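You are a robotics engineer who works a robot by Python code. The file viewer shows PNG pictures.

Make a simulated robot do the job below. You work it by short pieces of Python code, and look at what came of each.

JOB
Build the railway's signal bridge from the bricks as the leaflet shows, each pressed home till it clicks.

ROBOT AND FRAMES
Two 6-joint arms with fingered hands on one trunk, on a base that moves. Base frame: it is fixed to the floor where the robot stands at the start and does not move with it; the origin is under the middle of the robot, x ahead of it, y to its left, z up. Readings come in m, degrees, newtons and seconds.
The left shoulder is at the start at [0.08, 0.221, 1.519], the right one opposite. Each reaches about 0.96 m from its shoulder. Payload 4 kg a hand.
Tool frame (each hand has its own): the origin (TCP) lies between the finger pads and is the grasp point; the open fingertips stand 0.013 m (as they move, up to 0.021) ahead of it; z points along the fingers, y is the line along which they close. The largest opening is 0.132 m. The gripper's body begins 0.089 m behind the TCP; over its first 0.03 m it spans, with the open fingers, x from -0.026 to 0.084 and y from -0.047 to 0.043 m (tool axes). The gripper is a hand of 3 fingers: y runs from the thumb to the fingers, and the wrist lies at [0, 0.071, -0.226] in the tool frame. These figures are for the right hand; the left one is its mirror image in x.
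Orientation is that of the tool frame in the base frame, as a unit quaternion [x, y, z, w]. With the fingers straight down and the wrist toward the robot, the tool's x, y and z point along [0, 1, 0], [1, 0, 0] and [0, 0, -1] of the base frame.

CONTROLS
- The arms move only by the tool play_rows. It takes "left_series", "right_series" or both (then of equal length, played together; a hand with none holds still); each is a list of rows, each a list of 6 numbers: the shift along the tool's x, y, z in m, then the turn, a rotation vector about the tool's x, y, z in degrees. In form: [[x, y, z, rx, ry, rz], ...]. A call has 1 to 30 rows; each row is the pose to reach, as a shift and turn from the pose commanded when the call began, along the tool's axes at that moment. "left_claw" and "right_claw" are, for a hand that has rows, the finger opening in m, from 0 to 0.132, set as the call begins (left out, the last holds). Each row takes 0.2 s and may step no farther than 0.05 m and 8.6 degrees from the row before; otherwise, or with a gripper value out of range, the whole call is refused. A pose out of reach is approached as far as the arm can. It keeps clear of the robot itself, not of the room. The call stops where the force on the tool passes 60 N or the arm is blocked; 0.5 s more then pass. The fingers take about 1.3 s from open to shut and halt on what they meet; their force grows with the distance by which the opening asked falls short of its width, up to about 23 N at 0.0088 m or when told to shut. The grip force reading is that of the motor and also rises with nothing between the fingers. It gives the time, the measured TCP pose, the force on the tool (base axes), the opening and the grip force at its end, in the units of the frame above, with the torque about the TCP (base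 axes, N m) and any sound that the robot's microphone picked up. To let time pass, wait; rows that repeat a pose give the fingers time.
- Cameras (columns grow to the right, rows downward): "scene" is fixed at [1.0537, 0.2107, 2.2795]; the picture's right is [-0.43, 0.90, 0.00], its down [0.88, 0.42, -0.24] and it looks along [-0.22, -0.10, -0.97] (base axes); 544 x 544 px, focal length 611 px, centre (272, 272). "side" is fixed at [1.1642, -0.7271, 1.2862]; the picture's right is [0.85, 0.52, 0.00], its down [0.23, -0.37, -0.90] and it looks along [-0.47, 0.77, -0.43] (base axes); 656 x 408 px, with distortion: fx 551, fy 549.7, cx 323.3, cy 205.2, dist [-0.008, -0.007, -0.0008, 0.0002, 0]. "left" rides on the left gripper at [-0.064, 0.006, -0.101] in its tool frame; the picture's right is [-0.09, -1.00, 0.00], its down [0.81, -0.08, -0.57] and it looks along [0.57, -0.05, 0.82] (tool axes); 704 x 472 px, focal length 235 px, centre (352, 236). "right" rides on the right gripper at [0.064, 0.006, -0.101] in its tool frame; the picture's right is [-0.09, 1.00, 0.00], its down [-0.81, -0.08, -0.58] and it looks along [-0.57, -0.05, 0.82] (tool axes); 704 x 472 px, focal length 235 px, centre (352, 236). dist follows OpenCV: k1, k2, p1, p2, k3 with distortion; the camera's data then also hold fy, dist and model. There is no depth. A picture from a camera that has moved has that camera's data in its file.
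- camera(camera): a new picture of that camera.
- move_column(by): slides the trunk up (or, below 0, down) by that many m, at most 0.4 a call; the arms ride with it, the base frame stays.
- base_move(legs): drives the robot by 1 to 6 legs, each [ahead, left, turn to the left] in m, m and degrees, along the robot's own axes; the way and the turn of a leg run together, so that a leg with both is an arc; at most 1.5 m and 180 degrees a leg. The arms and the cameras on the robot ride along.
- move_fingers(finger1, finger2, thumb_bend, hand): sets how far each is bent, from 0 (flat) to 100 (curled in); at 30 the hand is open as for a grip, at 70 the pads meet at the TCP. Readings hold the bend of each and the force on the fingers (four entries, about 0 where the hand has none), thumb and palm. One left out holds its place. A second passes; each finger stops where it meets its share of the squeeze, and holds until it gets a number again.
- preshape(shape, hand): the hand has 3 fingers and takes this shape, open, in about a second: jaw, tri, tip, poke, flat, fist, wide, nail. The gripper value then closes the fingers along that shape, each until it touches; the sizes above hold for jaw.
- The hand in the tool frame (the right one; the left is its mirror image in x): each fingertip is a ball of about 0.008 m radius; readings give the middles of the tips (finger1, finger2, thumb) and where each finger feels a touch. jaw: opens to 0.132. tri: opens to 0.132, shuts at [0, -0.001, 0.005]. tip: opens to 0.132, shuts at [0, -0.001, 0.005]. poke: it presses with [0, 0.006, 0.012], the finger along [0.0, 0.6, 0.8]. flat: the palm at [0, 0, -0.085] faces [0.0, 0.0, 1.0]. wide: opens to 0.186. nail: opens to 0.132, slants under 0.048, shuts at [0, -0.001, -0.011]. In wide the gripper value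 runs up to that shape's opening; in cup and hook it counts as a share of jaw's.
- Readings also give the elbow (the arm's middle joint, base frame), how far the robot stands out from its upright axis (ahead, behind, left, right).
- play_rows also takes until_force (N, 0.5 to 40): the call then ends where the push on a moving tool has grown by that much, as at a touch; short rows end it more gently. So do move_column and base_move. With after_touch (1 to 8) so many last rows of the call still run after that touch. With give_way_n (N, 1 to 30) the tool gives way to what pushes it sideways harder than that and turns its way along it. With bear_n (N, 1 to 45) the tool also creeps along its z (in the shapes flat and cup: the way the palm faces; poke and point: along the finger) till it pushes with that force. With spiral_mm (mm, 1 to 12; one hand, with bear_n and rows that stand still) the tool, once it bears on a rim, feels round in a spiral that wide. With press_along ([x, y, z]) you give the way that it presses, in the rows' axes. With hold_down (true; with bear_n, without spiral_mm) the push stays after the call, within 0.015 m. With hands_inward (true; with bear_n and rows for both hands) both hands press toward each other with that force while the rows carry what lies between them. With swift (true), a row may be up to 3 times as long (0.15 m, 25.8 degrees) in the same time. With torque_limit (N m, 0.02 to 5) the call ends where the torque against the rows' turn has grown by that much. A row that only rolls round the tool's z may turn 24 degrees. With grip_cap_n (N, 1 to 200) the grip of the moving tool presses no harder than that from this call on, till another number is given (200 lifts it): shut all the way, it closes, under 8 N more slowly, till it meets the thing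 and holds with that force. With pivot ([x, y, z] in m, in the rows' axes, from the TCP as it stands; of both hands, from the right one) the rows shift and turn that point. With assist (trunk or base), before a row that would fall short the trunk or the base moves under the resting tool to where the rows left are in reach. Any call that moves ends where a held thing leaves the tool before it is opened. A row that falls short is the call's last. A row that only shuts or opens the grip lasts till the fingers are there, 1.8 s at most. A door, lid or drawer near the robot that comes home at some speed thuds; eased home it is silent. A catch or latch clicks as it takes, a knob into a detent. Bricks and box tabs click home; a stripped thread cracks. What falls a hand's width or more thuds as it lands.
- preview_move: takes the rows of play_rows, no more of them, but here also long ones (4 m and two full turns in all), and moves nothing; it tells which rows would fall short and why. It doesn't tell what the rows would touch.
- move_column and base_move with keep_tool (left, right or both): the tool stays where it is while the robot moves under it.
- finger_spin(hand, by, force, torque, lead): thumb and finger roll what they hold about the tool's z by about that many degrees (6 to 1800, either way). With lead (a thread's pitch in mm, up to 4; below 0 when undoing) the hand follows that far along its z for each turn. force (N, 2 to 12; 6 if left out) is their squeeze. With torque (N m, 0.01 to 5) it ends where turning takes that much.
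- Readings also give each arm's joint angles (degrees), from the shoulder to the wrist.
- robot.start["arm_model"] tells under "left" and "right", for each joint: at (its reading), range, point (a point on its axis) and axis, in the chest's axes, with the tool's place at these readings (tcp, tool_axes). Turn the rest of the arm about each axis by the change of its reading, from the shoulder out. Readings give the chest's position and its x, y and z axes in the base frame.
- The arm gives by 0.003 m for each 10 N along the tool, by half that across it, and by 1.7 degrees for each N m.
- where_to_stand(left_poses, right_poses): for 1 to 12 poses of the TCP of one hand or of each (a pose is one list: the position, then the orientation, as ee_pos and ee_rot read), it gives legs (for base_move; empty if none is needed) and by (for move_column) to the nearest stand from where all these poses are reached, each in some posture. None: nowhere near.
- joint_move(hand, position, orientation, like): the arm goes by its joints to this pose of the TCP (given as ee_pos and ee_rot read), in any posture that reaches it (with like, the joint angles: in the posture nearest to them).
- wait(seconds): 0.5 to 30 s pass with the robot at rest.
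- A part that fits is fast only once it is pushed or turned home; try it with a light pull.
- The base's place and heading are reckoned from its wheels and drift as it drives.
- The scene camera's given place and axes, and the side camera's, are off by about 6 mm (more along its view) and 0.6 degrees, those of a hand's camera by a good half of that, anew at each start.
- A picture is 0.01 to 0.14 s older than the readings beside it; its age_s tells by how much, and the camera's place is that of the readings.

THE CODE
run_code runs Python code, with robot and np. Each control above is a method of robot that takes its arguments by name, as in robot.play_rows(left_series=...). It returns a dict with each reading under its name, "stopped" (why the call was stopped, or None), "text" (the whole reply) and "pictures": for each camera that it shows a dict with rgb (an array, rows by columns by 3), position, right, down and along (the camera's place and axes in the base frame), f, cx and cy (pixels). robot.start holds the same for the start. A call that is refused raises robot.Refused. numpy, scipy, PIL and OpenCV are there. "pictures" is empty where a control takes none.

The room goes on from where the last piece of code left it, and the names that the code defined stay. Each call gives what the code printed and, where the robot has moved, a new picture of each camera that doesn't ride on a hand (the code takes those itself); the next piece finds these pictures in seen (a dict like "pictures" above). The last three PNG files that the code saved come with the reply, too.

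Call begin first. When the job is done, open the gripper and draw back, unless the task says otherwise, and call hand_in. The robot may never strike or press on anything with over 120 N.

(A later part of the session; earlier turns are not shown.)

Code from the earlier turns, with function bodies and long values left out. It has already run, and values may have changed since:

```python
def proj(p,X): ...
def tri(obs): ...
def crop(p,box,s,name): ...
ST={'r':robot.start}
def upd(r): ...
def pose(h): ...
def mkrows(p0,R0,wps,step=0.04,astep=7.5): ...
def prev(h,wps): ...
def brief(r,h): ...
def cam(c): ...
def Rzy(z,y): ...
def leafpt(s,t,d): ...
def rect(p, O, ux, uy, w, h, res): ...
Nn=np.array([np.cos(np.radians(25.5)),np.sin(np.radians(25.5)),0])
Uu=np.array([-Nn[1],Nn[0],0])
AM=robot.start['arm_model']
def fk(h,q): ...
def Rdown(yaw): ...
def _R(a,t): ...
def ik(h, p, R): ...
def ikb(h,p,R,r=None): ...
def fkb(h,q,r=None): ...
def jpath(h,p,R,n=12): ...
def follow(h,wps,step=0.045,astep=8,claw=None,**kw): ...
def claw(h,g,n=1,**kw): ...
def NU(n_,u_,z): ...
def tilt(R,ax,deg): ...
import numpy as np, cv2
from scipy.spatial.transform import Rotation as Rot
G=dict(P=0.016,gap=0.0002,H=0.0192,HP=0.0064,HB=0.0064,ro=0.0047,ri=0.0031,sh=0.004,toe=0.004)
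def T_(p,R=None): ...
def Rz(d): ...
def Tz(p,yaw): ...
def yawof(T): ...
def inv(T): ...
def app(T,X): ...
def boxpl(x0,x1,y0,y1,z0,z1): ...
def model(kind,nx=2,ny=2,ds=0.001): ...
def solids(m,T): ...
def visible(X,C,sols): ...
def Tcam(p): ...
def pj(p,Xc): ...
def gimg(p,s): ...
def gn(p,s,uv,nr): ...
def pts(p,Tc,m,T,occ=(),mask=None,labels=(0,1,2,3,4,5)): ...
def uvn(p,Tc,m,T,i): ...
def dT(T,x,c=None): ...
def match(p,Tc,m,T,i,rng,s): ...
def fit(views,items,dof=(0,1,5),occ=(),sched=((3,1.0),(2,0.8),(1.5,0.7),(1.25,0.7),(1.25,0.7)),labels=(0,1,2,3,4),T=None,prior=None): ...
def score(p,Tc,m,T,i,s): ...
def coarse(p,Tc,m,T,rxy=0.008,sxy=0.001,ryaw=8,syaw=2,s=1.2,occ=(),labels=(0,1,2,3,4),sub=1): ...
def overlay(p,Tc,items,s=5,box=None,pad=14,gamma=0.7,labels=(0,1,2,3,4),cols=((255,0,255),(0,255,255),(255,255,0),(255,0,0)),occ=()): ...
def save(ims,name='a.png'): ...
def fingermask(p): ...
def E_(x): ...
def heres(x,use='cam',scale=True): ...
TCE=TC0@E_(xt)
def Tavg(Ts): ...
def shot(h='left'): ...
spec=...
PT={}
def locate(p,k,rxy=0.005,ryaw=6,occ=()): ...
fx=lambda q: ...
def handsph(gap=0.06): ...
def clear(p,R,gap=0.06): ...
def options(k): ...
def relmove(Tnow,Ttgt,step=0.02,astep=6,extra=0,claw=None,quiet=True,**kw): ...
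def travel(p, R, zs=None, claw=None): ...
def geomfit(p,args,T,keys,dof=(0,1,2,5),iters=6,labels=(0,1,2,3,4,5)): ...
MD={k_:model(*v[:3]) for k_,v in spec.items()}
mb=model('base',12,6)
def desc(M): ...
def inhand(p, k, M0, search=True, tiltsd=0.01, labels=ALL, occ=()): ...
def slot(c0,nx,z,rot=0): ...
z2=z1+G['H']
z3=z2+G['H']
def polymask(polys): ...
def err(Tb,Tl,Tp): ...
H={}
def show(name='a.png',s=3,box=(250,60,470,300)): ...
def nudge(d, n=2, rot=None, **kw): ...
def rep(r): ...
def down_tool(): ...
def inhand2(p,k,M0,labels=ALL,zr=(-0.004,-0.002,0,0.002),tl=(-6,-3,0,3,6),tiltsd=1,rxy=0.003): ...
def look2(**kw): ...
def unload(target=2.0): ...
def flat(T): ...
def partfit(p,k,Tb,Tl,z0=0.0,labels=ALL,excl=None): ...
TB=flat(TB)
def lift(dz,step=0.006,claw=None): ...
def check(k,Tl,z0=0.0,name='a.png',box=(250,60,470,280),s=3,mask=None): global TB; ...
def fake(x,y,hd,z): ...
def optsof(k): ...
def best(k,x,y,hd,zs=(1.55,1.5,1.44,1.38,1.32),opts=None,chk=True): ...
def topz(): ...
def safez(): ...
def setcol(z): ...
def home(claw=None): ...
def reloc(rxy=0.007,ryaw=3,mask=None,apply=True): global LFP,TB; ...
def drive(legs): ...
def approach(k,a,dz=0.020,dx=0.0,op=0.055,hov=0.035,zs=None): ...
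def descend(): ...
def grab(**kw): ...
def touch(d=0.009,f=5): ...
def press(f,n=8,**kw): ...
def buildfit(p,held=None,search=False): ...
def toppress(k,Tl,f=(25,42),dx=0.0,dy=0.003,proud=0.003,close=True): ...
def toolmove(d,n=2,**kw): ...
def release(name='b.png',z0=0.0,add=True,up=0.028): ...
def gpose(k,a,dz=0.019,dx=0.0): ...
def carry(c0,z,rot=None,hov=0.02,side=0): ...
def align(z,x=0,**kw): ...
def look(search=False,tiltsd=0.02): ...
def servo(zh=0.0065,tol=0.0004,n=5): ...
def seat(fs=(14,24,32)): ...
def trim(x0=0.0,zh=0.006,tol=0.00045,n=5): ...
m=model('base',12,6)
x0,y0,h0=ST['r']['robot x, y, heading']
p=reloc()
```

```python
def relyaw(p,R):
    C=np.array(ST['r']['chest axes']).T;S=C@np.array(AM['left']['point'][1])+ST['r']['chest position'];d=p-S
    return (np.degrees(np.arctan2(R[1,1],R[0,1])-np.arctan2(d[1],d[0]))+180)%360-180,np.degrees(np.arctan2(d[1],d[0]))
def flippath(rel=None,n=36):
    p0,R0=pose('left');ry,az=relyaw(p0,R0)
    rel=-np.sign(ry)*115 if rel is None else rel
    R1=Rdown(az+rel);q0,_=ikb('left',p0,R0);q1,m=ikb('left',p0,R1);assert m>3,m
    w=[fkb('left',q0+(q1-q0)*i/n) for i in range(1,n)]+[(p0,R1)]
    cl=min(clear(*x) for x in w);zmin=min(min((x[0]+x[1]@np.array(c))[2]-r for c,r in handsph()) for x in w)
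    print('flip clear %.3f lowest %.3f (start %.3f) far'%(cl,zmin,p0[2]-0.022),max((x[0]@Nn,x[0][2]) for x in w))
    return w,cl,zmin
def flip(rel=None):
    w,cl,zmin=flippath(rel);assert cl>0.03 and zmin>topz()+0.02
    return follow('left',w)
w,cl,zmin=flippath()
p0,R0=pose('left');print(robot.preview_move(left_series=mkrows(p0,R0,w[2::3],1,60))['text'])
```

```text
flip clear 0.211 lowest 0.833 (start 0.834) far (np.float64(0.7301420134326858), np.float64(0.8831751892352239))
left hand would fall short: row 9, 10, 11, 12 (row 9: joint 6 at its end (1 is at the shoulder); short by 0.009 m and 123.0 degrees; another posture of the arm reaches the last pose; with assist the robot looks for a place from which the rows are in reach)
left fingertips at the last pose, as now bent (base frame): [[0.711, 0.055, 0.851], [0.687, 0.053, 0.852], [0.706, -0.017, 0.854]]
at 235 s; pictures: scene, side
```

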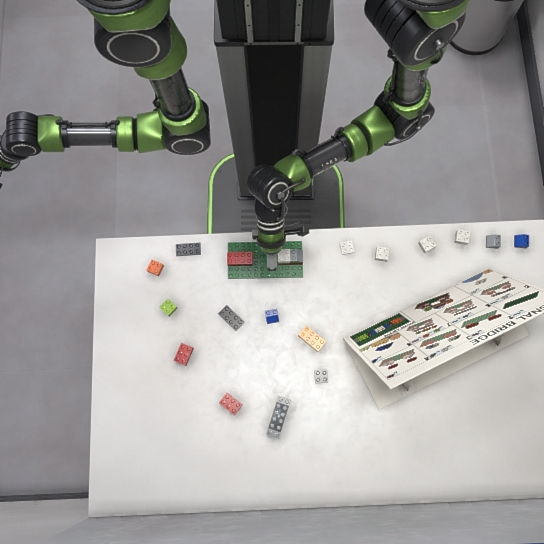

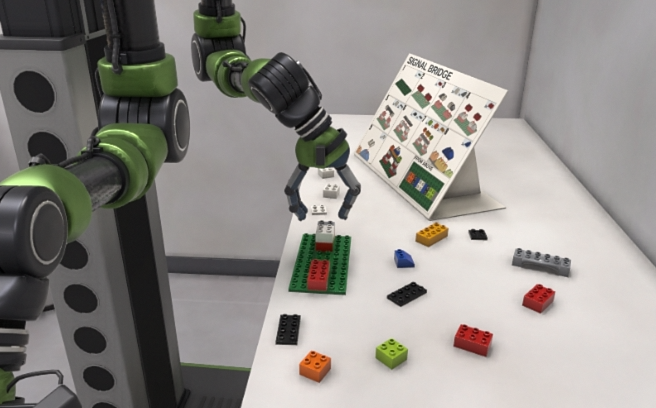

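```python
def follow(h,wps,step=0.045,astep=8,claw=None,**kw):
    p0,R0=pose(h)
    rows=mkrows(p0,R0,wps,step,astep)
    P=[(p0+R0@np.array(x[:3]),R0@Rot.from_rotvec(np.radians(x[3:])).as_matrix()) for x in rows]
    while P:
        p0,R0=pose(h);n=1;acc=0;Rp=R0
        while n<min(len(P),26):
            acc+=np.degrees(Rot.from_matrix(P[n-1][1].T@P[n][1]).magnitude())
            if acc>130:break
            n+=1
        ch,P=P[:n],P[n:]
        a={h+'_series':mkrows(p0,R0,ch,0.049,8.5)[:30]}
        if claw is not None:a[h+'_claw']=claw
        r=upd(robot.play_rows(**a,**kw))
        if r['stopped']:
            brief(r,h);raise RuntimeError('stopped: '+str(r['stopped']))
        if 'heard' in r['text']:print('HEARD',r['text'].split('heard')[1][:40])
    brief(r,h);return r
lift(0.02,0.02);flip(125)
approach('greyB',270,dz=0.0165,dx=-0.002,op=0.05,hov=0.04,zs=0.86)
p=H['p'];crop(p,(0,0,704,472),1.3,'b.png')
```

```text
flip clear 0.216 lowest 0.854 (start 0.855) far (np.float64(0.7408995304025859), np.float64(0.9165471586634544))
t=244.3 stop=None pos=[0.7036 0.02   0.8769] F=[1.3, -0.4, 0.4] gap=0.0545 gf=0.1 J=[-34.8, -15.2, 0.0, 117.6, 35.9, -84.6, 116.2] {}
t=249.5 stop=None pos=[0.4033 0.5048 0.8122] F=[0.2, 0.4, 0.5] gap=0.0499 gf=0.0 J=[74.4, -4.5, 0.0, 96.9, 38.4, -81.7, 104.0] {}
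greyB moved [4.6 0.1 0.5] -5.8 rms 0.26 inl 0.83
at 250 s; pictures: scene, side, a.png, b.png
```

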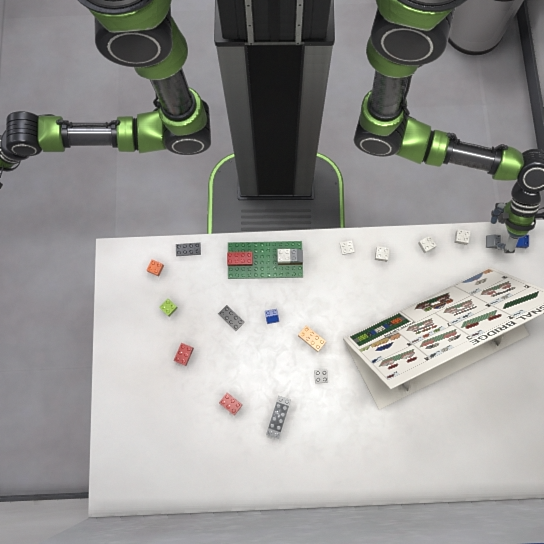

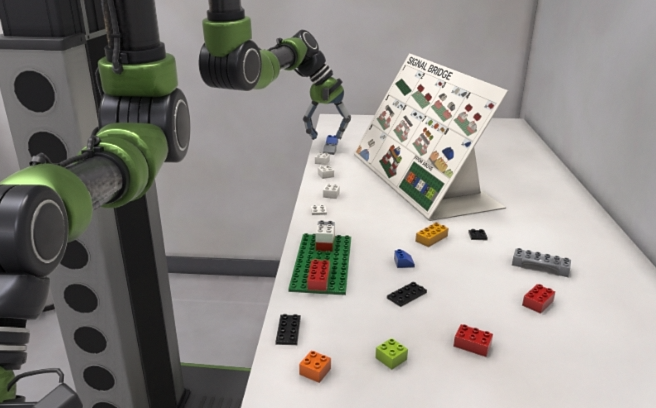

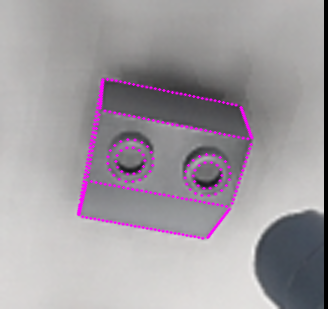

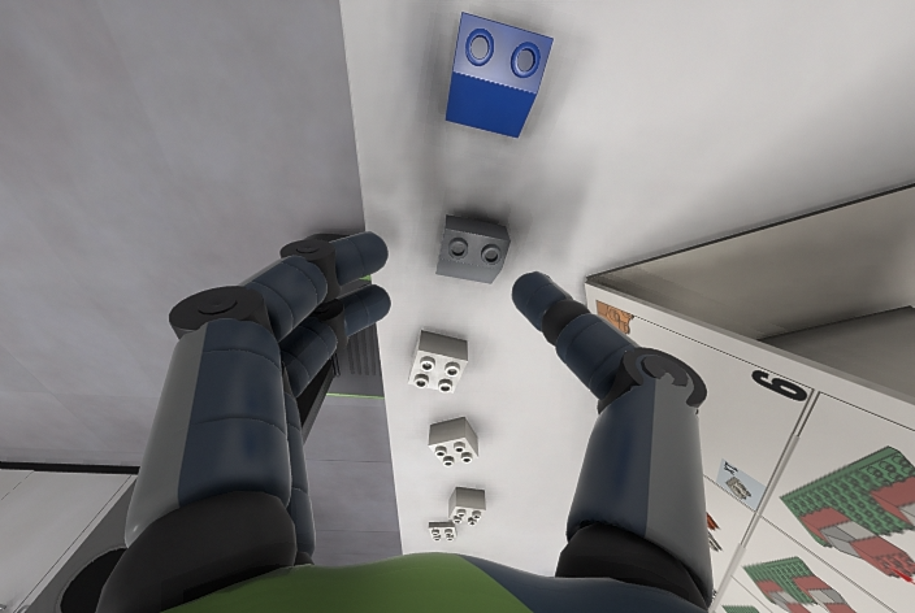

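```python
def descend(tol=0.0007):
    k=H['k'];p=H['p'];Tg=gpose(k,H['a'],H['dz'],H['dx']);Mw=inv(Tg)@PT[k]
    r=relmove(p['Tt'],T_([0,0,0.002])@Tg,step=0.008,extra=1,until_force=4)
    p=shot();H['M']=inhand(p,k,inv(p['Tt'])@PT[k],tiltsd=0.003);H['p']=p
    for i in range(3):
        e=H['M'][:3,3]-Mw[:3,3]
        if np.abs(e).max()<tol:break
        r=toolmove(0.7*e,3);p=shot();H['M']=inhand(p,k,T_(-0.7*e)@H['M'],tiltsd=0.003);H['p']=p
    print('F',r['left_ft_force'])
    H['im'].append(overlay(p,TCE,[(MD[k],H['M'])],s=3,pad=25));save(H['im']);return r
for k_ in ('blueB','w4'):
    PT[k_]=T_([0.004,0,0])@PT[k_];locate(H['p'],k_,0.006,12)
H['dz']=0.016
descend();grab()
```

```text
blueB moved [0.3 0.5] -8.4 rms 0.28 inl 0.84
w4 moved [ 3.  -1.7] -1.7 rms 0.28 inl 0.82
inhand xyz [ 1.   -0.46 19.79] rot [0.13 0.03 0.32] rms 0.26 inl 0.83
inhand xyz [ 1.31  0.49 18.23] rot [0.13 0.13 0.19] rms 0.24 inl 0.82
inhand xyz [ 2.64  0.19 16.26] rot [0.12 0.22 0.22] rms 0.25 inl 0.81
F [0.7, 0.4, -0.4]
gap 0.0298 [10.6, 10.2, 0.0, 0.1, 20.8, 0.0] [-0.2, -0.9, -0.1] [[-0.0116, 0.0164, 0.0047], [0.0123, 0.0162, 0.0045], [-0.0002, -0.0154, 0.0029]]
inhand xyz [ 2.62  0.75 14.67] rot [ 2.23 -0.24  0.5 ] rms 0.23 inl 0.84
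at 257 s; pictures: scene, side, a.png
```

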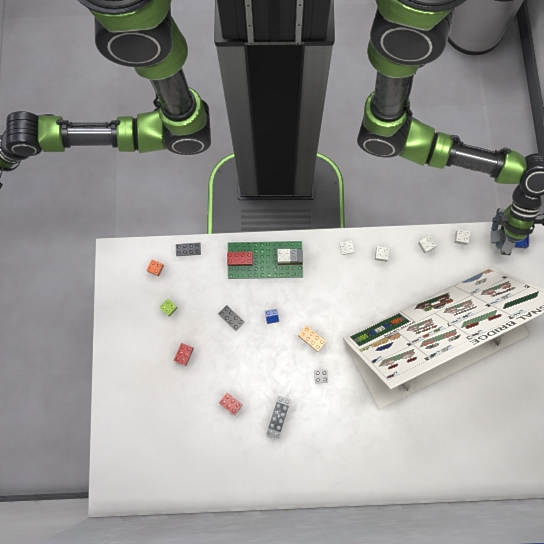

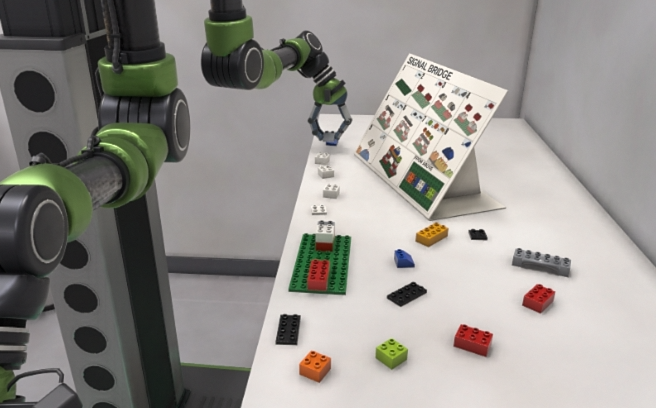

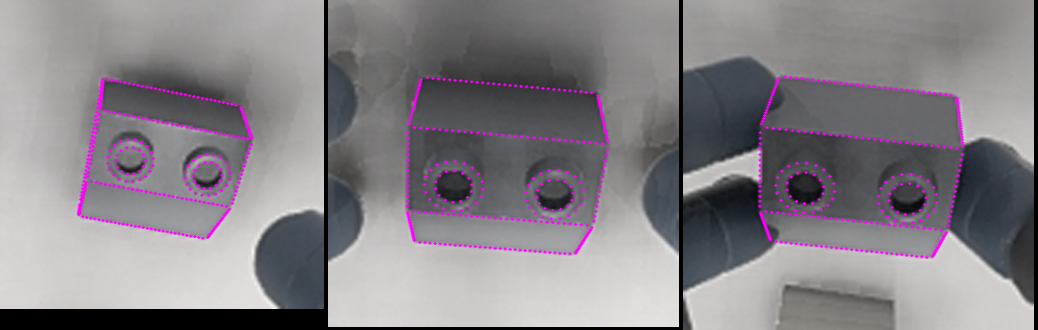

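```python
def viaflip(rel1=None,spot=None):
    p0,R0=pose('left');ry,az=relyaw(p0,R0)
    sp=NU(0.66,-0.24,max(0.875,safez()+0.02)) if spot is None else spot
    _,az=relyaw(sp,R0)
    travel(sp,Rdown(az+np.sign(ry)*125));flip(-np.sign(ry)*125 if rel1 is None else rel1)
viaflip();carry(10,z2);servo(n=0);print(trim(0.0));show('b.png',s=3,box=(270,110,450,290))
```

```text
t=261.3 stop=None pos=[0.6955 0.0658 0.8814] F=[-0.2, -0.3, 1.1] gap=0.0295 gf=23.2 J=[-25.9, -18.5, 0.0, 120.9, 36.3, -85.1, 115.6] {}
flip clear 0.175 lowest 0.859 (start 0.859) far (np.float64(0.7589556292460146), np.float64(0.9181229594709096))
t=270.1 stop=None pos=[0.6951 0.0661 0.8813] F=[0.4, -1.2, 0.4] gap=0.0289 gf=22.8 J=[-51.4, -18.2, 0.0, 120.5, -36.8, -86.1, -114.2] {}
t=271.6 stop=None pos=[ 0.7476 -0.0635  0.8199] F=[0.4, 0.4, 0.0] gap=0.0289 gf=23.4 J=[-64.0, -3.0, 0.0, 96.7, -34.8, -78.2, -112.2] {}
E [-0.7   1.52 19.57] [-1.4 -0.4 -0.1] | xyz [ 2.23  0.07 14.7 ] rot [0.84 0.46 0.43] 0.29 0.83 | build inl  0.77 n 1860 F [0.4, 0.4, 0.0]
E [ 0.6  -0.84  8.07] [-0.1 -0.6 -0.1] | xyz [ 2.24  0.18 14.65] rot [0.42 0.7  0.54] 0.29 0.79 | build inl  0.75 n 1720 F [0.7, -0.5, 0.2]
E [ 0.32 -0.87  8.01] [-0.1 -0.6 -0.1] | xyz [ 2.3   0.16 14.73] rot [0.44 0.76 0.57] 0.29 0.79 | build inl  0.76 n 1718 F [-0.8, 0.4, 0.7]
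E [0.09 0.13 6.89] [-0.3 -0.7 -0.1] | xyz [ 2.3   0.23 14.69] rot [0.26 0.81 0.57] 0.29 0.79 | build inl  0.77 n 1701 F [0.4, -0.7, 1.0]
True
at 274 s; pictures: scene, side, b.png
```

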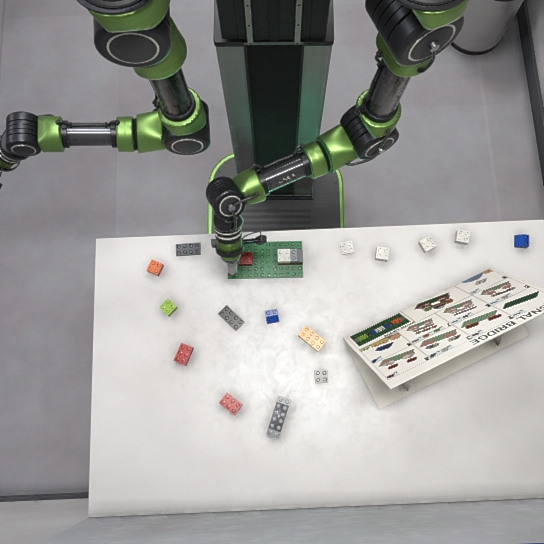

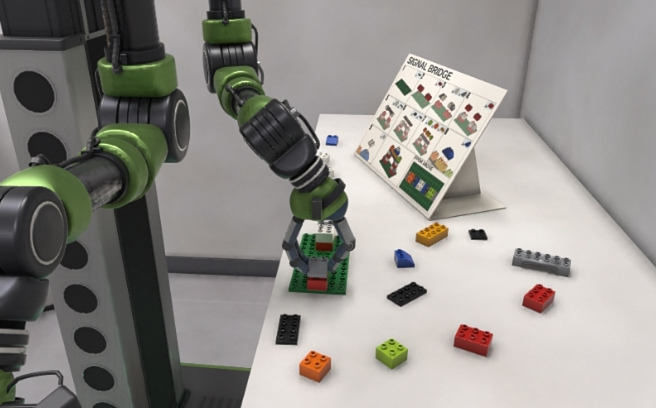

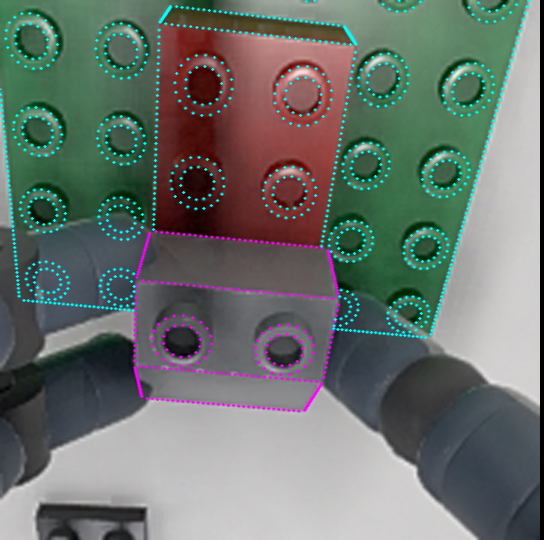

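```python
ok=seat();print(ok)
if ok:
    release()
    options('w2');options('w3')
```

```text
time_s: 276.6 | left_ee_pos: [0.7489, -0.0652, 0.8029] | left_ft_force: [-0.6, -0.8, 2.0] | left_wrist_torque: [0.0, -0.02, 0.0] | left_finger_gap: 0.0288 | left_gripper_force: 23.2 | left_finger forces: [11.3, 10.7, 0.0, 0.0, 21.5, 0.0] | left joints allow a turn about the tool's z of: [50.0, -60.0] | stopped in row 9 (left hand): the force on the tool changed by as much as was asked; the commanded pose now lies on the row's line, as far along as the tool got
E [ 0.04 -0.15  3.66] [-0.4 -0.7 -0. ] | xyz [ 2.29  0.25 14.45] rot [0.15 0.82 0.44] 0.28 0.76 | build inl  0.74 n 1672 F [-0.6, -0.8, 2.0]
time_s: 278.0 | left_ee_pos: [0.7481, -0.0661, 0.7983] | left_ft_force: [-0.5, 1.0, 9.8] | left_mean force: [-0.96, 0.96, 9.09] | left_wrist_torque: [0.0, 0.0, -0.02] | left_finger_gap: 0.0289 | left_gripper_force: 22.8 | left_finger forces: [11.6, 11.1, 0.0, 0.1, 22.3, 0.0] | left joints allow a turn about the tool's z of: [50.0, -70.0]
E [ 0.08 -0.17  0.74] [-0.4 -1.1 -0. ] | xyz [ 2.31  0.32 13.95] rot [0.1  1.1  0.45] 0.28 0.81 | build inl  0.74 n 1631 F [-0.5, 1.0, 9.8]
time_s: 279.4 | left_ee_pos: [0.7499, -0.066, 0.7974] | left_ft_force: [-2.4, 3.9, 22.8] | left_mean force: [-1.64, 3.16, 19.81] | left_wrist_torque: [-0.03, 0.12, 0.02] | left_finger_gap: 0.0312 | left_gripper_force: 23.5 | left_finger forces: [13.2, 13.3, 0.1, 0.1, 26.3, 0.0] | left joints allow a turn about the tool's z of: [50.0, -70.0] | heard: click
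E [ 0.06 -0.17  0.39] [-0.3 -0.7  0.1] | xyz [ 2.04  1.09 12.43] rot [0.14 0.63 0.37] 0.29 0.78 | build inl  0.75 n 1611 F [-2.4, 3.9, 22.8]
True
unloaded [ 0.62 -0.5   3.32]
 build [-0.21 -0.44  0.34] yaw -62.76 tilt [ 0.01 -0.02] rms 0.32 inl 0.77 n 1893
greyB ERR xyz [-0.07 -0.15  0.43] rot [-0.18 -0.52  0.17] rms 0.26 inl 0.90
w2 a90 yaw 108 m=[ 18   8  -2 -11 -21] clr 0.109 | a270 yaw -72 m=[42 34 25 16  5] clr 0.121 | a0 yaw 18 m=[  4  -7 -18 -30 -42] clr 0.094 | a180 yaw -162 m=[37 33 23 11  0] clr 0.106
w3 a90 yaw 146 m=[ 22  13   3  -6 -15] clr 0.089 | a270 yaw -34 m=[37 28 20 11  1] clr 0.109 | a0 yaw 56 m=[  3  -9 -20 -32 -44] clr 0.062 | a180 yaw -124 m=[25 19 15 12  3] clr 0.074
at 289 s; pictures: scene, side, b.png
```

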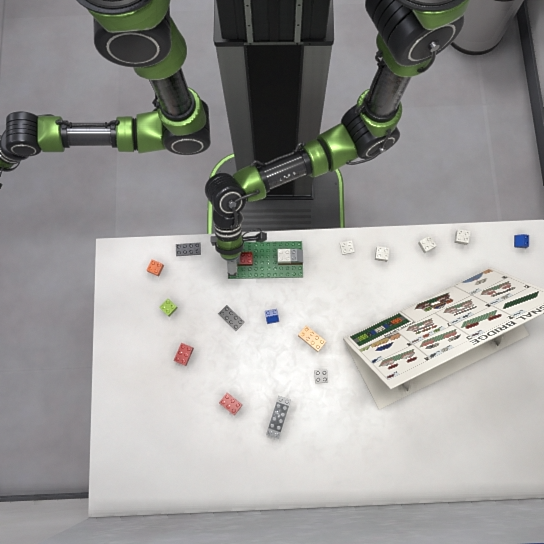

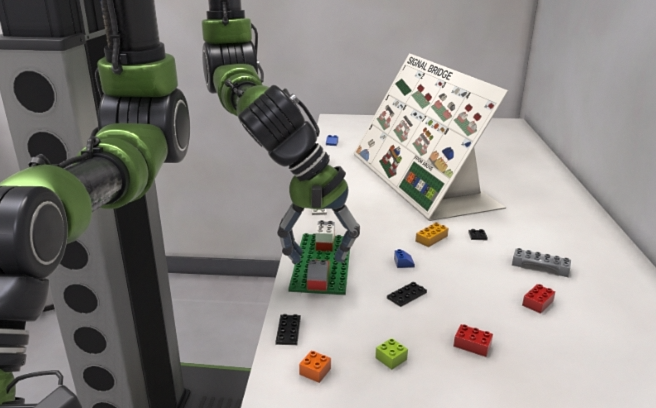

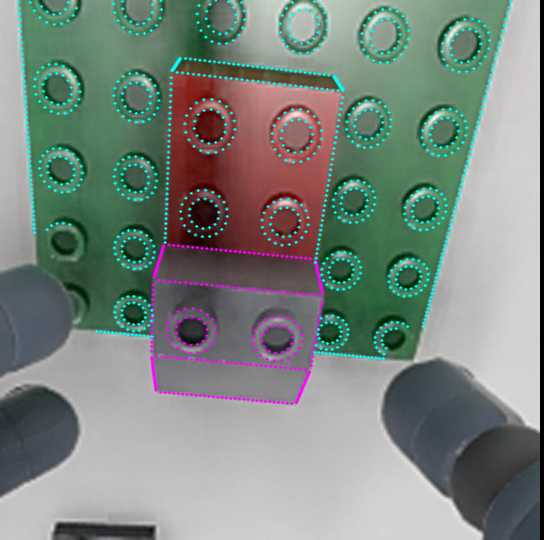

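```python
approach('w2',270,dz=0.0195,dx=-0.001)
assert H['inl']>0.7
descend();grab();carry(8,z2,side=-1);servo(n=0);print(trim(-0.0003));show('b.png',s=3,box=(270,110,450,290))
```

```text
t=292.2 stop=None pos=[0.564  0.2667 0.8133] F=[0.2, 0.1, -0.3] gap=0.0555 gf=0.0 J=[-4.9, -28.5, 0.0, 116.1, -40.0, -86.6, -90.7] {}
w2 moved [ 4.3  0.2 -0.3] -0.6 rms 0.29 inl 0.77
inhand xyz [ 1.21 -1.24 22.73] rot [-0.21 -0.22  0.33] rms 0.30 inl 0.80
inhand xyz [ 1.67 -0.4  20.23] rot [-0.18 -0.22  0.31] rms 0.28 inl 0.81
inhand xyz [ 1.38 -0.12 19.54] rot [-0.19 -0.23  0.3 ] rms 0.28 inl 0.82
F [0.0, 0.9, 0.6]
gap 0.0295 [9.8, 11.3, 0.0, 0.0, 21.2, 0.1] [0.2, -0.4, 0.0] [[-0.0121, 0.0153, 0.0052], [0.0111, 0.0153, 0.0045], [-0.0002, -0.0157, 0.0029]]
inhand xyz [ 1.27  0.   18.55] rot [ 2.03  0.43 -1.03] rms 0.24 inl 0.85
t=302.3 stop=None pos=[ 0.7313 -0.0388  0.8345] F=[0.3, 0.5, -1.2] gap=0.0293 gf=22.8 J=[-62.4, -7.7, 0.0, 103.9, -34.0, -78.7, -116.5] {}
E [-1.19 -1.79 30.99] [ 0.2 -0.   0.1] | xyz [ 1.04 -0.26 18.09] rot [ 2.11  0.44 -1.12] 0.27 0.84 | build inl  0.77 n 2114 F [0.3, 0.5, -1.2]
E [-1.29 -0.09  9.45] [-0.  -0.2  0.1] | xyz [ 1.04 -0.28 18.09] rot [ 2.19  0.42 -1.11] 0.27 0.83 | build inl  0.77 n 2040 F [-0.8, 0.1, -0.3]
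E [-1.96  1.23  7.23] [-1.1  0.6  0.4] | xyz [ 0.83 -0.78 18.05] rot [ 1.1  -0.32 -1.41] 0.27 0.83 | build inl  0.78 n 2026 F [0.0, 0.7, -0.5]
E [-1.53  0.56  6.72] [-1.2  0.8  0.1] | xyz [ 0.73 -0.65 17.97] rot [ 0.73 -0.46 -1.27] 0.26 0.85 | build inl  0.76 n 2025 F [0.1, 0.0, 0.2]
E [-0.75  0.36  6.12] [-0.2  0.8 -0.3] | xyz [ 0.71 -0.68 17.92] rot [ 0.81 -0.42 -1.26] 0.26 0.88 | build inl  0.77 n 2010 F [-0.3, 0.3, -1.6]
True
at 306 s; pictures: scene, side, a.png, b.png
```

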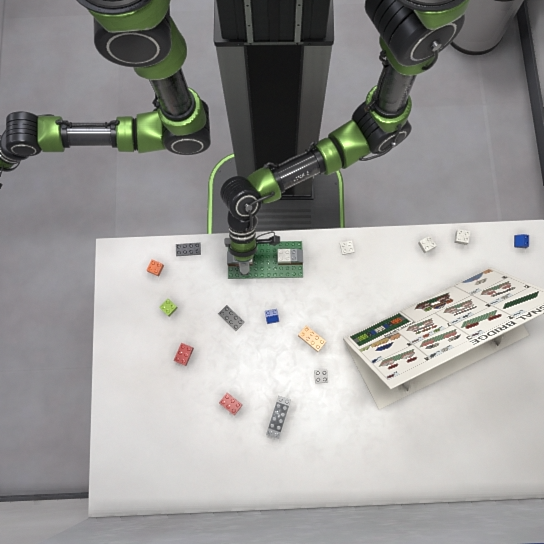

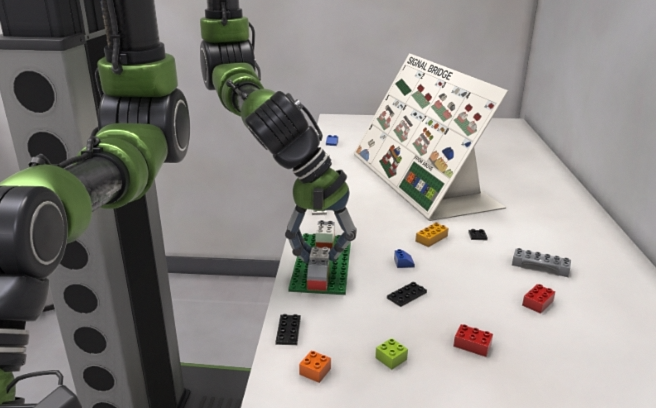

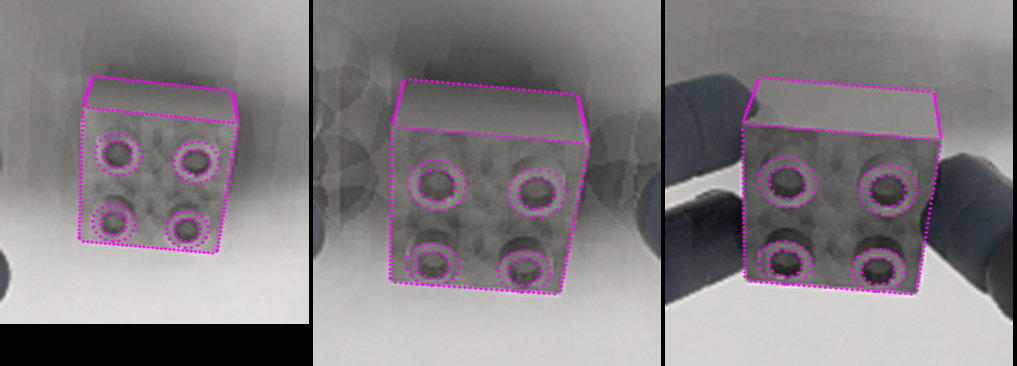

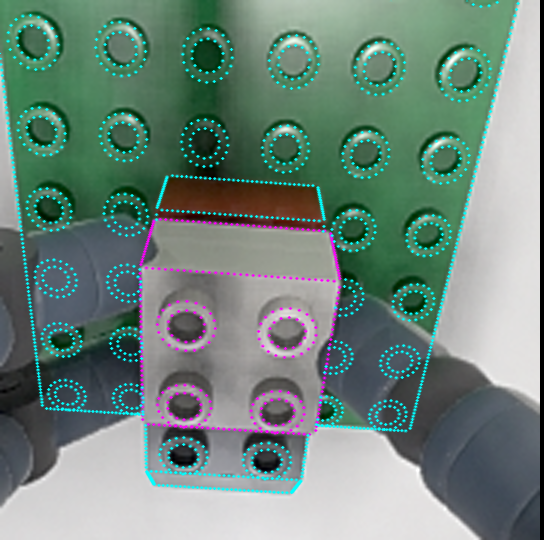

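```python
ok=seat((14,24));print(ok)
if ok:
    press(22,4);release()
    x0,y0,h0=ST['r']['robot x, y, heading']
    for dn,du,dh in ((0,0,0),(0,0,-20),(0,0,-35),(0.04,0,-35),(0.02,-0.04,-35),(0.02,-0.06,-45),(0.0,-0.06,-30)):
        x,y=(np.array([x0,y0,0])+Nn*dn+Uu*du)[:2];print(dn,du,dh,[(int(b[0]),b[1],b[2]) for b in [best(k_,x,y,h0+dh) for k_ in ('r3a','r3b','arch','k2','k4b','k4a')]])
```

```text
time_s: 308.2 | left_ee_pos: [0.7335, -0.037, 0.8052] | left_ft_force: [1.7, 0.0, 2.4] | left_wrist_torque: [0.02, -0.05, 0.06] | left_finger_gap: 0.0286 | left_gripper_force: 22.7 | left_finger forces: [10.8, 10.6, 0.1, 0.0, 21.9, 0.1] | left joints allow a turn about the tool's z of: [40.0, -60.0] | stopped in row 8 (left hand): the force on the tool changed by as much as was asked; the commanded pose now lies on the row's line, as far along as the tool got
E [-0.27 -0.01  3.64] [-0.   0.4 -0.1] | xyz [ 0.85 -0.77 17.85] rot [ 0.82 -0.04 -1.39] 0.26 0.86 | build inl  0.78 n 1982 F [1.7, 0.0, 2.4]
time_s: 309.7 | left_ee_pos: [0.7323, -0.0384, 0.8028] | left_ft_force: [-1.4, 2.2, 12.9] | left_mean force: [-0.04, 1.18, 8.89] | left_wrist_torque: [-0.02, -0.03, 0.05] | left_finger_gap: 0.0293 | left_gripper_force: 23.2 | left_finger forces: [11.7, 11.4, 0.1, 0.0, 23.4, 0.1] | left joints allow a turn about the tool's z of: [40.0, -70.0]
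E [-0.38 -0.    0.68] [0.1 0.9 0. ] | xyz [ 0.56 -0.76 17.17] rot [ 0.72 -0.54 -1.45] 0.28 0.81 | build inl  0.76 n 1977 F [-1.4, 2.2, 12.9]
time_s: 311.1 | left_ee_pos: [0.7347, -0.0393, 0.8004] | left_ft_force: [-2.2, 3.7, 22.4] | left_mean force: [-1.66, 3.51, 20.63] | left_wrist_torque: [-0.01, 0.09, 0.04] | left_finger_gap: 0.0316 | left_gripper_force: 22.6 | left_finger forces: [12.8, 13.8, 0.1, 0.0, 26.9, 0.1] | left joints allow a turn about the tool's z of: [40.0, -70.0] | heard: click
E [-0.33  0.02  0.37] [ 0.2  0.2 -0.1] | xyz [ 0.56 -0.09 15.69] rot [ 0.82 -0.01 -1.38] 0.28 0.84 | build inl  0.76 n 1958 F [-2.2, 3.7, 22.4]
True
time_s: 312.1 | left_ee_pos: [0.7347, -0.0393, 0.8004] | left_ft_force: [-1.1, 4.2, 21.9] | left_mean force: [-1.66, 3.95, 22.76] | left_wrist_torque: [-0.03, 0.08, 0.02] | left_finger_gap: 0.0316 | left_gripper_force: 23.0 | left_finger forces: [12.8, 13.7, 0.0, 0.1, 26.9, 0.0] | left joints allow a turn about the tool's z of: [40.0, -70.0]
unloaded [ 0.25 -0.19  1.82]
 build [-0.07  1.12  0.77] yaw -62.91 tilt [-0.02 -0.01] rms 0.32 inl 0.77 n 2487
w2 ERR xyz [-0.46 -0.02  0.76] rot [0.21 0.27 0.01] rms 0.24 inl 0.91
0 0 0 [(31, 90, 1.32), (5, 90, 1.38), (-99, None, None), (15, 270, 1.44), (-2, 90, 1.55), (33, 90, 1.5)]
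0 0 -20 [(37, 90, 1.44), (5, 90, 1.44), (18, 270, 1.38), (19, 270, 1.5), (-4, 270, 1.5), (40, 90, 1.55)]
0 0 -35 [(40, 90, 1.5), (13, 90, 1.55), (23, 270, 1.44), (26, 270, 1.55), (0, 270, 1.55), (35, 90, 1.55)]
0.04 0 -35 [(42, 90, 1.5), (8, 90, 1.55), (28, 270, 1.5), (24, 270, 1.55), (0, 90, 1.55), (31, 90, 1.55)]
0.02 -0.04 -35 [(38, 90, 1.5), (18, 90, 1.55), (32, 270, 1.5), (28, 270, 1.55), (0, 90, 1.55), (33, 90, 1.55)]
0.02 -0.06 -45 [(41, 90, 1.55), (26, 90, 1.55), (33, 270, 1.5), (33, 270, 1.55), (12, 90, 1.55), (30, 90, 1.55)]
0.0 -0.06 -30 [(38, 90, 1.5), (22, 90, 1.55), (26, 270, 1.44), (30, 270, 1.55), (6, 90, 1.55), (37, 90, 1.55)]
at 321 s; pictures: scene, side, b.png
```

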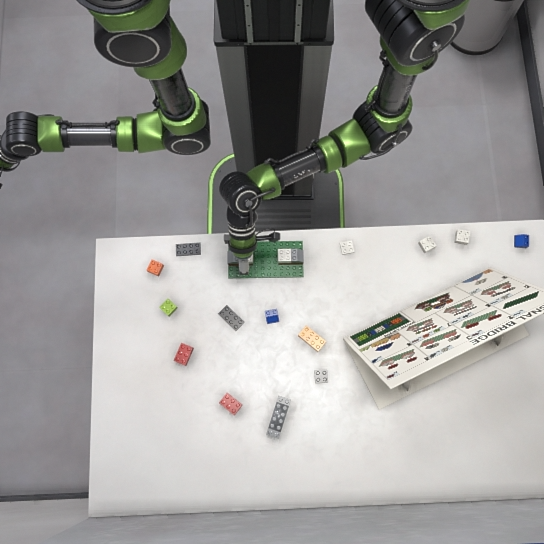

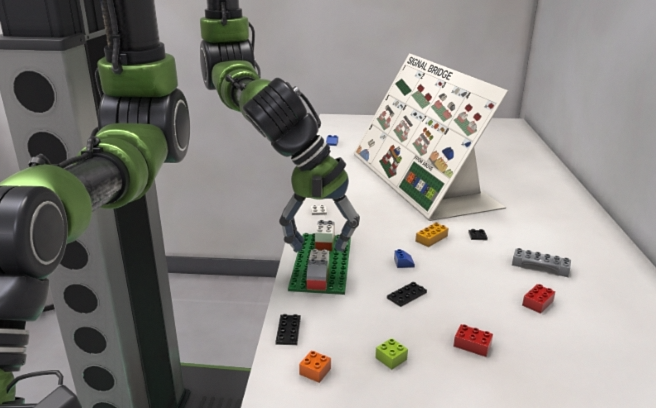

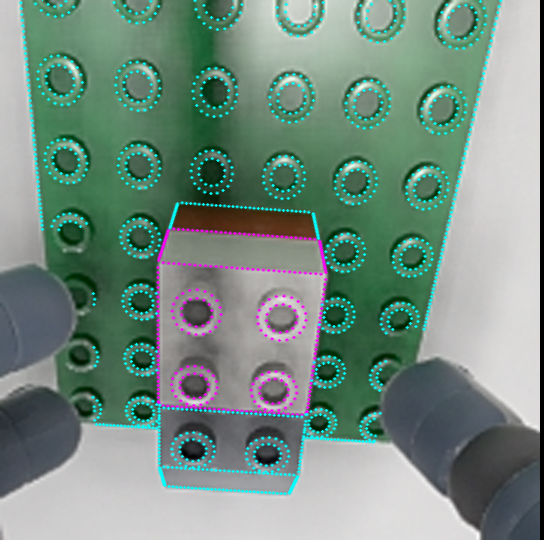

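```python
for dn,du,dh in ((0,-0.06,-30),(-0.04,-0.06,-30),(-0.06,-0.06,-35),(-0.04,-0.08,-30)):
    x,y=(np.array([x0,y0,0])+Nn*dn+Uu*du)[:2]
    print(dn,du,dh,[(int(b[0]),b[1],b[2]) for b in [best(k_,x,y,h0+dh) for k_ in ('r3a','r3b','arch','k2','k4b','k4a')]])
    for xx in (-0.056,0,0.056): print('   ',np.round(ikb('left',app(TB,np.array([xx,0,0.08])),Rdown(yawof(TB)-90),fake(x,y,h0+dh,1.48))[0]))
```

```text
0 -0.06 -30 [(38, 90, 1.5), (22, 90, 1.55), (26, 270, 1.44), (30, 270, 1.55), (6, 90, 1.55), (37, 90, 1.55)]
    [ -19.  -45.    0.  120.  -37.  -54. -114.]
    [ -34.  -38.    0.  118.  -39.  -67. -103.]
    [ -42.  -30.    0.  114.  -39.  -75. -100.]
-0.04 -0.06 -30 [(30, 90, 1.5), (20, 90, 1.5), (29, 270, 1.44), (25, 270, 1.5), (13, 90, 1.55), (41, 90, 1.55)]
    [  -4.  -40.    0.  119.  -29.  -48. -131.]
    [ -21.  -34.    0.  116.  -36.  -60. -116.]
    [ -31.  -27.    0.  113.  -37.  -69. -110.]
-0.06 -0.06 -35 [(31, 90, 1.5), (23, 90, 1.5), (27, 270, 1.44), (27, 270, 1.5), (17, 90, 1.55), (42, 90, 1.55)]
    [   9.  -40.    0.  119.  -24.  -44. -141.]
    [ -10.  -35.    0.  117.  -34.  -57. -121.]
    [ -22.  -28.    0.  113.  -36.  -66. -113.]
-0.04 -0.08 -30 [(35, 90, 1.5), (23, 90, 1.5), (31, 270, 1.44), (27, 270, 1.5), (17, 90, 1.55), (42, 90, 1.55)]
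    [   5.  -42.    0.  119.  -24.  -44. -142.]
    [ -16.  -36.    0.  117.  -34.  -56. -120.]
    [ -28.  -30.    0.  114.  -37.  -66. -112.]
at 321 s; pictures: none, as the robot has not moved
```

```python
lift(0.05,0.02);drive([[-0.04,-0.07,0],[0,0,-30]]);setcol(1.49);home();p=reloc()
for k_ in ('r3a','r3b','arch'): options(k_);Tg=gpose(k_,90 if k_!='arch' else 270);print(relyaw(Tg[:3,3],Tg[:3,:3]))
print(relyaw(*pose('left')))
```

```text
drive None [0.4272, -0.1838, -4.1] [0.7188, -0.2792, 0.8796]
column 1.4906 None
t=328.7 stop=None pos=[0.7049 0.0231 0.8571] F=[0.8, -0.8, 0.3] gap=0.0557 gf=0.0 J=[-12.9, -39.3, 0.0, 119.9, -33.1, -54.4, -122.5] {}
 build [0.18 0.21 0.15] yaw -63.31 tilt [ 0.02 -0.04] rms 0.29 inl 0.80 n 3727
shift [ 0.2 -2.8] -0.4
r3a a90 yaw 94 m=[-99 -99  36  27  18] clr 0.302 | a270 yaw -86 m=[-99 -99 -99  10   1] clr 0.338
(np.float64(105.5371252726469), np.float64(-11.541761131695226))
r3b a90 yaw 168 m=[-99 -99  21  17  13] clr 0.208 | a270 yaw -12 m=[-99 -99 -99 -99 -13] clr 0.251
(np.float64(161.95237634401093), np.float64(6.133466902908255))
arch a90 yaw 98 m=[-99 -99 -99  18   8] clr 0.098 | a270 yaw -82 m=[-99 -99 -99  28  19] clr 0.155
(np.float64(-100.28145872425046), np.float64(18.149444147894023))
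(np.float64(-151.56356453420983), np.float64(-1.366749436804785))
at 329 s; pictures: scene, side
```

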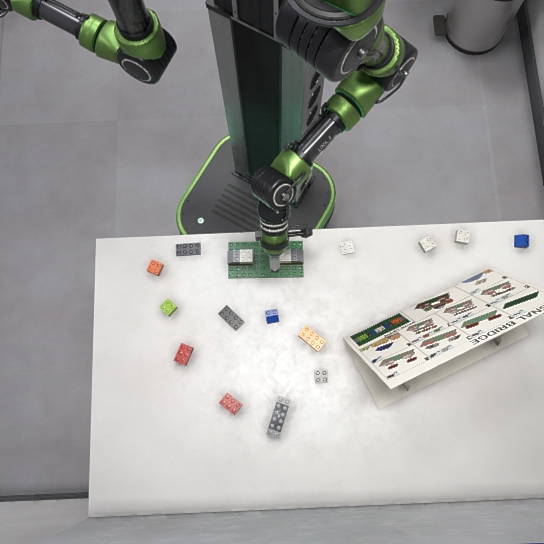

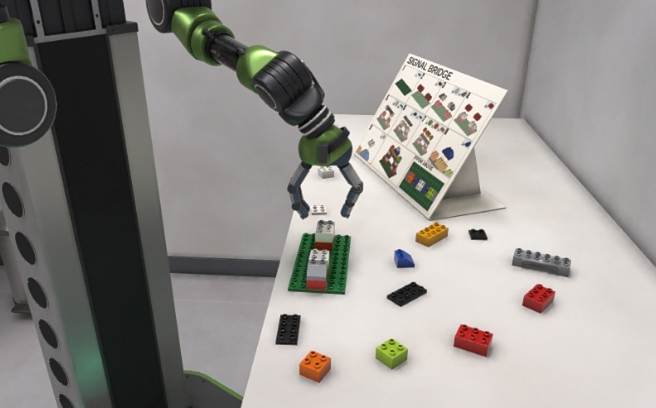

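```python
setcol(1.465)
SP=lambda:NU(0.72,-0.34,max(0.875,safez()+0.02))
viaflip(spot=SP())
approach('r3b',90,dz=0.0195,zs=0.86)
assert H['inl']>0.7
descend();grab()
```

```text
column 1.4646 None
t=332.0 stop=None pos=[0.7971 0.003  0.8757] F=[0.2, -0.3, 0.9] gap=0.0557 gf=0.0 J=[-15.1, -21.6, 0.0, 117.9, -37.3, -81.6, -110.2] {}
flip clear 0.205 lowest 0.853 (start 0.854) far (np.float64(0.8227364182543734), np.float64(0.9086134339074026))
t=340.2 stop=None pos=[0.7947 0.0035 0.8762] F=[0.5, 0.2, -0.7] gap=0.0557 gf=0.0 J=[13.0, -21.9, 0.0, 118.1, 37.4, -81.5, 110.4] {}
t=343.6 stop=None pos=[1.0753 0.0854 0.8146] F=[0.4, -0.9, 0.1] gap=0.0557 gf=0.0 J=[12.7, 18.0, 0.0, 65.2, 17.8, -46.2, 151.5] {}
r3b moved [ 0.8 -2.9  0.2] -0.1 rms 0.22 inl 0.94
inhand xyz [ 1.1  -2.09 21.63] rot [-0.15 -0.08 -0.27] rms 0.25 inl 0.89
inhand xyz [-0.51 -1.22 21.06] rot [-0.12 -0.06 -0.29] rms 0.25 inl 0.88
inhand xyz [-0.51 -0.88 19.63] rot [-0.09 -0.06 -0.24] rms 0.24 inl 0.88
inhand xyz [-0.53 -0.22 19.71] rot [-0.07 -0.03 -0.31] rms 0.25 inl 0.87
F [-0.1, -0.6, -0.5]
gap 0.0294 [11.3, 10.3, 0.1, 0.0, 21.8, 0.1] [-0.2, 0.2, 1.0] [[-0.0117, 0.0161, 0.0051], [0.0115, 0.0175, 0.0042], [0.0003, -0.0147, 0.0028]]
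inhand xyz [-0.62  0.59 18.38] rot [2.18 0.06 1.01] rms 0.26 inl 0.86
at 352 s; pictures: scene, side, a.png
```

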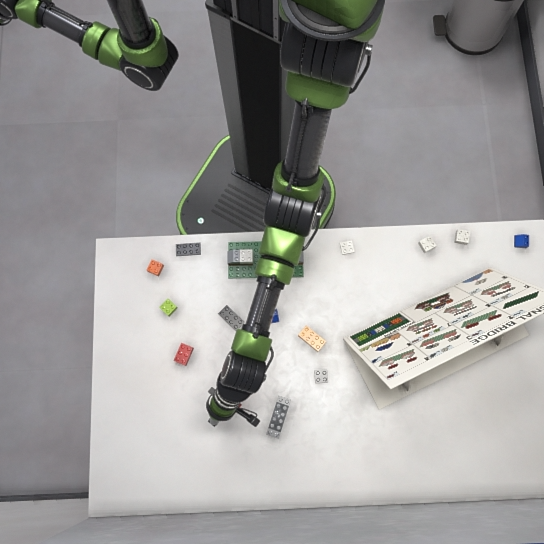

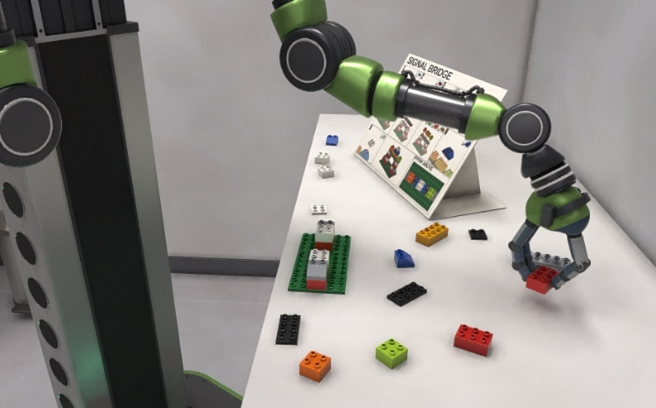

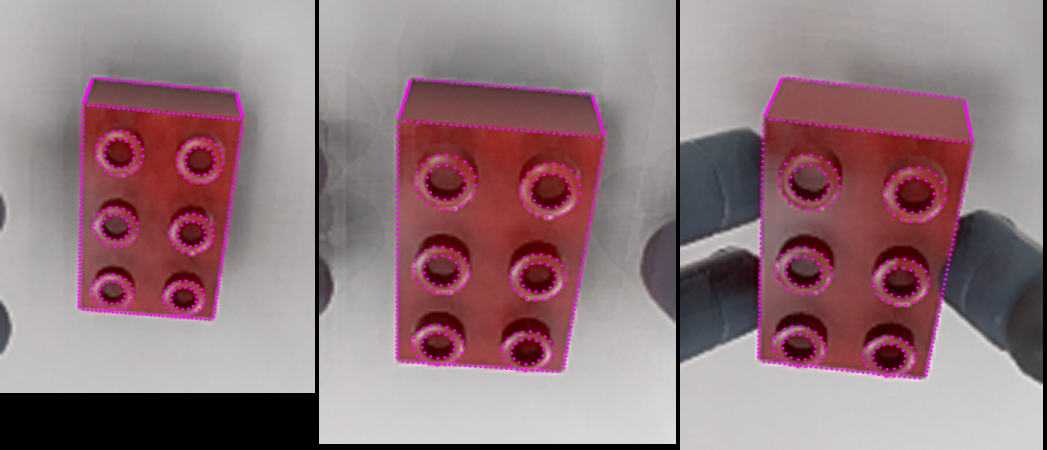

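```python
viaflip(spot=SP());carry(1,z3);servo(n=0);print(trim(-0.0002));show('b.png',s=3,box=(270,110,450,290))
```

```text
t=354.8 stop=None pos=[0.7959 0.0029 0.8805] F=[-0.4, -0.2, 0.8] gap=0.0293 gf=23.3 J=[12.8, -21.8, 0.0, 119.0, 37.1, -82.2, 111.3] {}
flip clear 0.207 lowest 0.858 (start 0.858) far (np.float64(0.8222709972351094), np.float64(0.9134065458147694))
t=363.3 stop=None pos=[0.7962 0.0011 0.8799] F=[-0.2, -0.4, 0.0] gap=0.0283 gf=23.0 J=[-15.8, -21.7, 0.0, 118.5, -37.9, -82.7, -109.5] {}
t=364.7 stop=None pos=[0.6879 0.0503 0.8437] F=[0.6, 1.0, -1.3] gap=0.0283 gf=23.6 J=[1.4, -42.0, 0.0, 123.3, -23.7, -50.1, -139.1] {}
E [ 0.2  -0.1  21.13] [-1.4 -0.1  0. ] | xyz [-0.96  0.07 18.56] rot [ 0.83 -0.04  1.11] 0.26 0.87 | build inl  0.76 n 2489 F [0.6, 1.0, -1.3]
E [-1.17 -0.58  7.53] [-0.4  0.2  0.1] | xyz [-1.04  0.1  18.54] rot [ 0.64 -0.22  1.08] 0.28 0.85 | build inl  0.77 n 2642 F [-0.5, 0.3, 0.0]
E [0.07 0.22 7.6 ] [-0.3  0.1  0.1] | xyz [-1.02  0.07 18.5 ] rot [ 0.74 -0.15  1.02] 0.28 0.85 | build inl  0.78 n 2623 F [1.1, -0.1, 0.3]
True
at 367 s; pictures: scene, side, b.png
```

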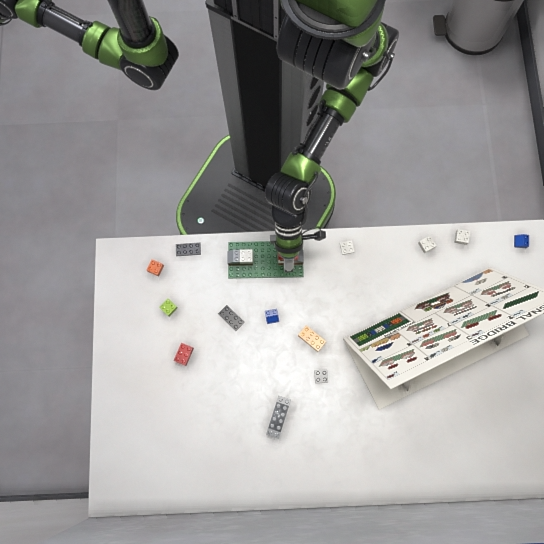

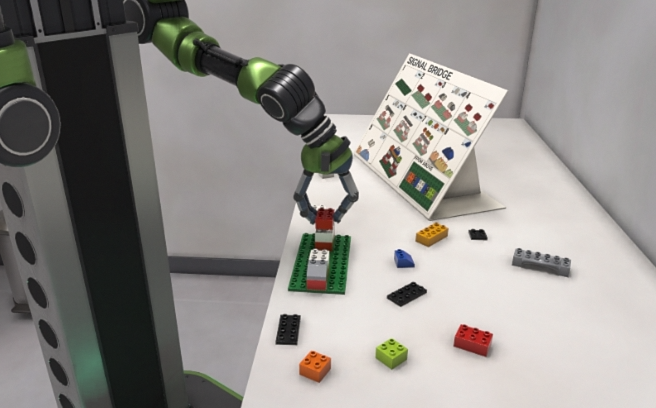

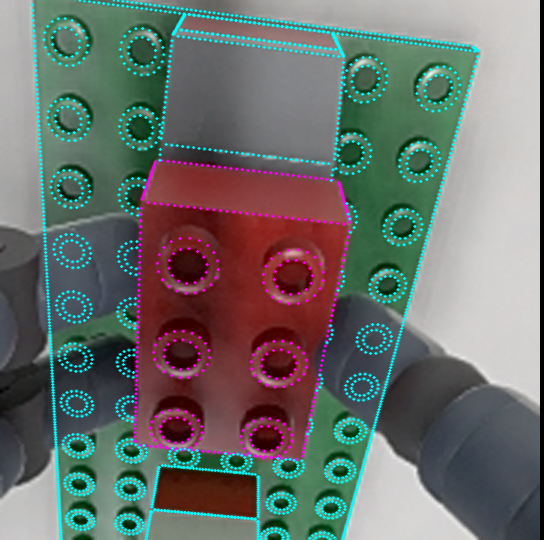

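```python
def rep(r):
    L=[l for l in r['text'].split('\n') if l.startswith(('heard','stopped')) or 'went' in l or 'sank' in l]
    print('  z %.4f F %s gap %.4f ff %s'%(r['left_ee_pos'][2],r['left_ft_force'],r['left_finger_gap'],[r['left_finger forces'][i] for i in (0,1,4)]),[l[:60] for l in L])
ok=seat((16,26,34));print(ok)
if ok:
    press(28,4);release()
```

```text
z 0.8257 F [0.4, 2.1, 0.3] gap 0.0286 ff [11.2, 10.0, 21.2] ['stopped in row 10 (left hand): the force on the tool changed']
E [-0.32 -0.02  3.63] [-0.3  0.4  0.1] | xyz [-1.19 -0.05 18.2 ] rot [ 0.79 -0.49  1.03] 0.27 0.88 | build inl  0.79 n 2659 F [0.4, 2.1, 0.3]
  z 0.8238 F [-2.2, 1.6, 16.0] gap 0.0288 ff [12.6, 12.0, 23.2] []
E [-0.35  0.03  3.16] [-0.6  1.   0.2] | xyz [-1.47 -0.01 17.14] rot [ 0.31 -0.97  0.9 ] 0.27 0.86 | build inl  0.79 n 2662 F [-2.2, 1.6, 16.0]
  z 0.8192 F [-0.8, 4.0, 23.8] gap 0.0308 ff [14.0, 12.7, 27.1] ['heard: click']
E [-0.14 -0.03  0.21] [ 0.1  0.1 -0. ] | xyz [-1.3   0.72 15.95] rot [ 0.84 -0.27  1.05] 0.29 0.84 | build inl  0.78 n 2675 F [-0.8, 4.0, 23.8]
True
  z 0.8205 F [-1.0, 3.4, 26.1] gap 0.0312 ff [14.3, 13.1, 27.6] []
unloaded [0.69 0.72 3.28]
 build [-1.13  0.21  0.45] yaw -63.14 tilt [-0.02  0.  ] rms 0.30 inl 0.77 n 3183
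r3b ERR xyz [ 0.04 -0.01  0.05] rot [-0.    0.02 -0.05] rms 0.30 inl 0.83
at 383 s; pictures: scene, side, b.png
```

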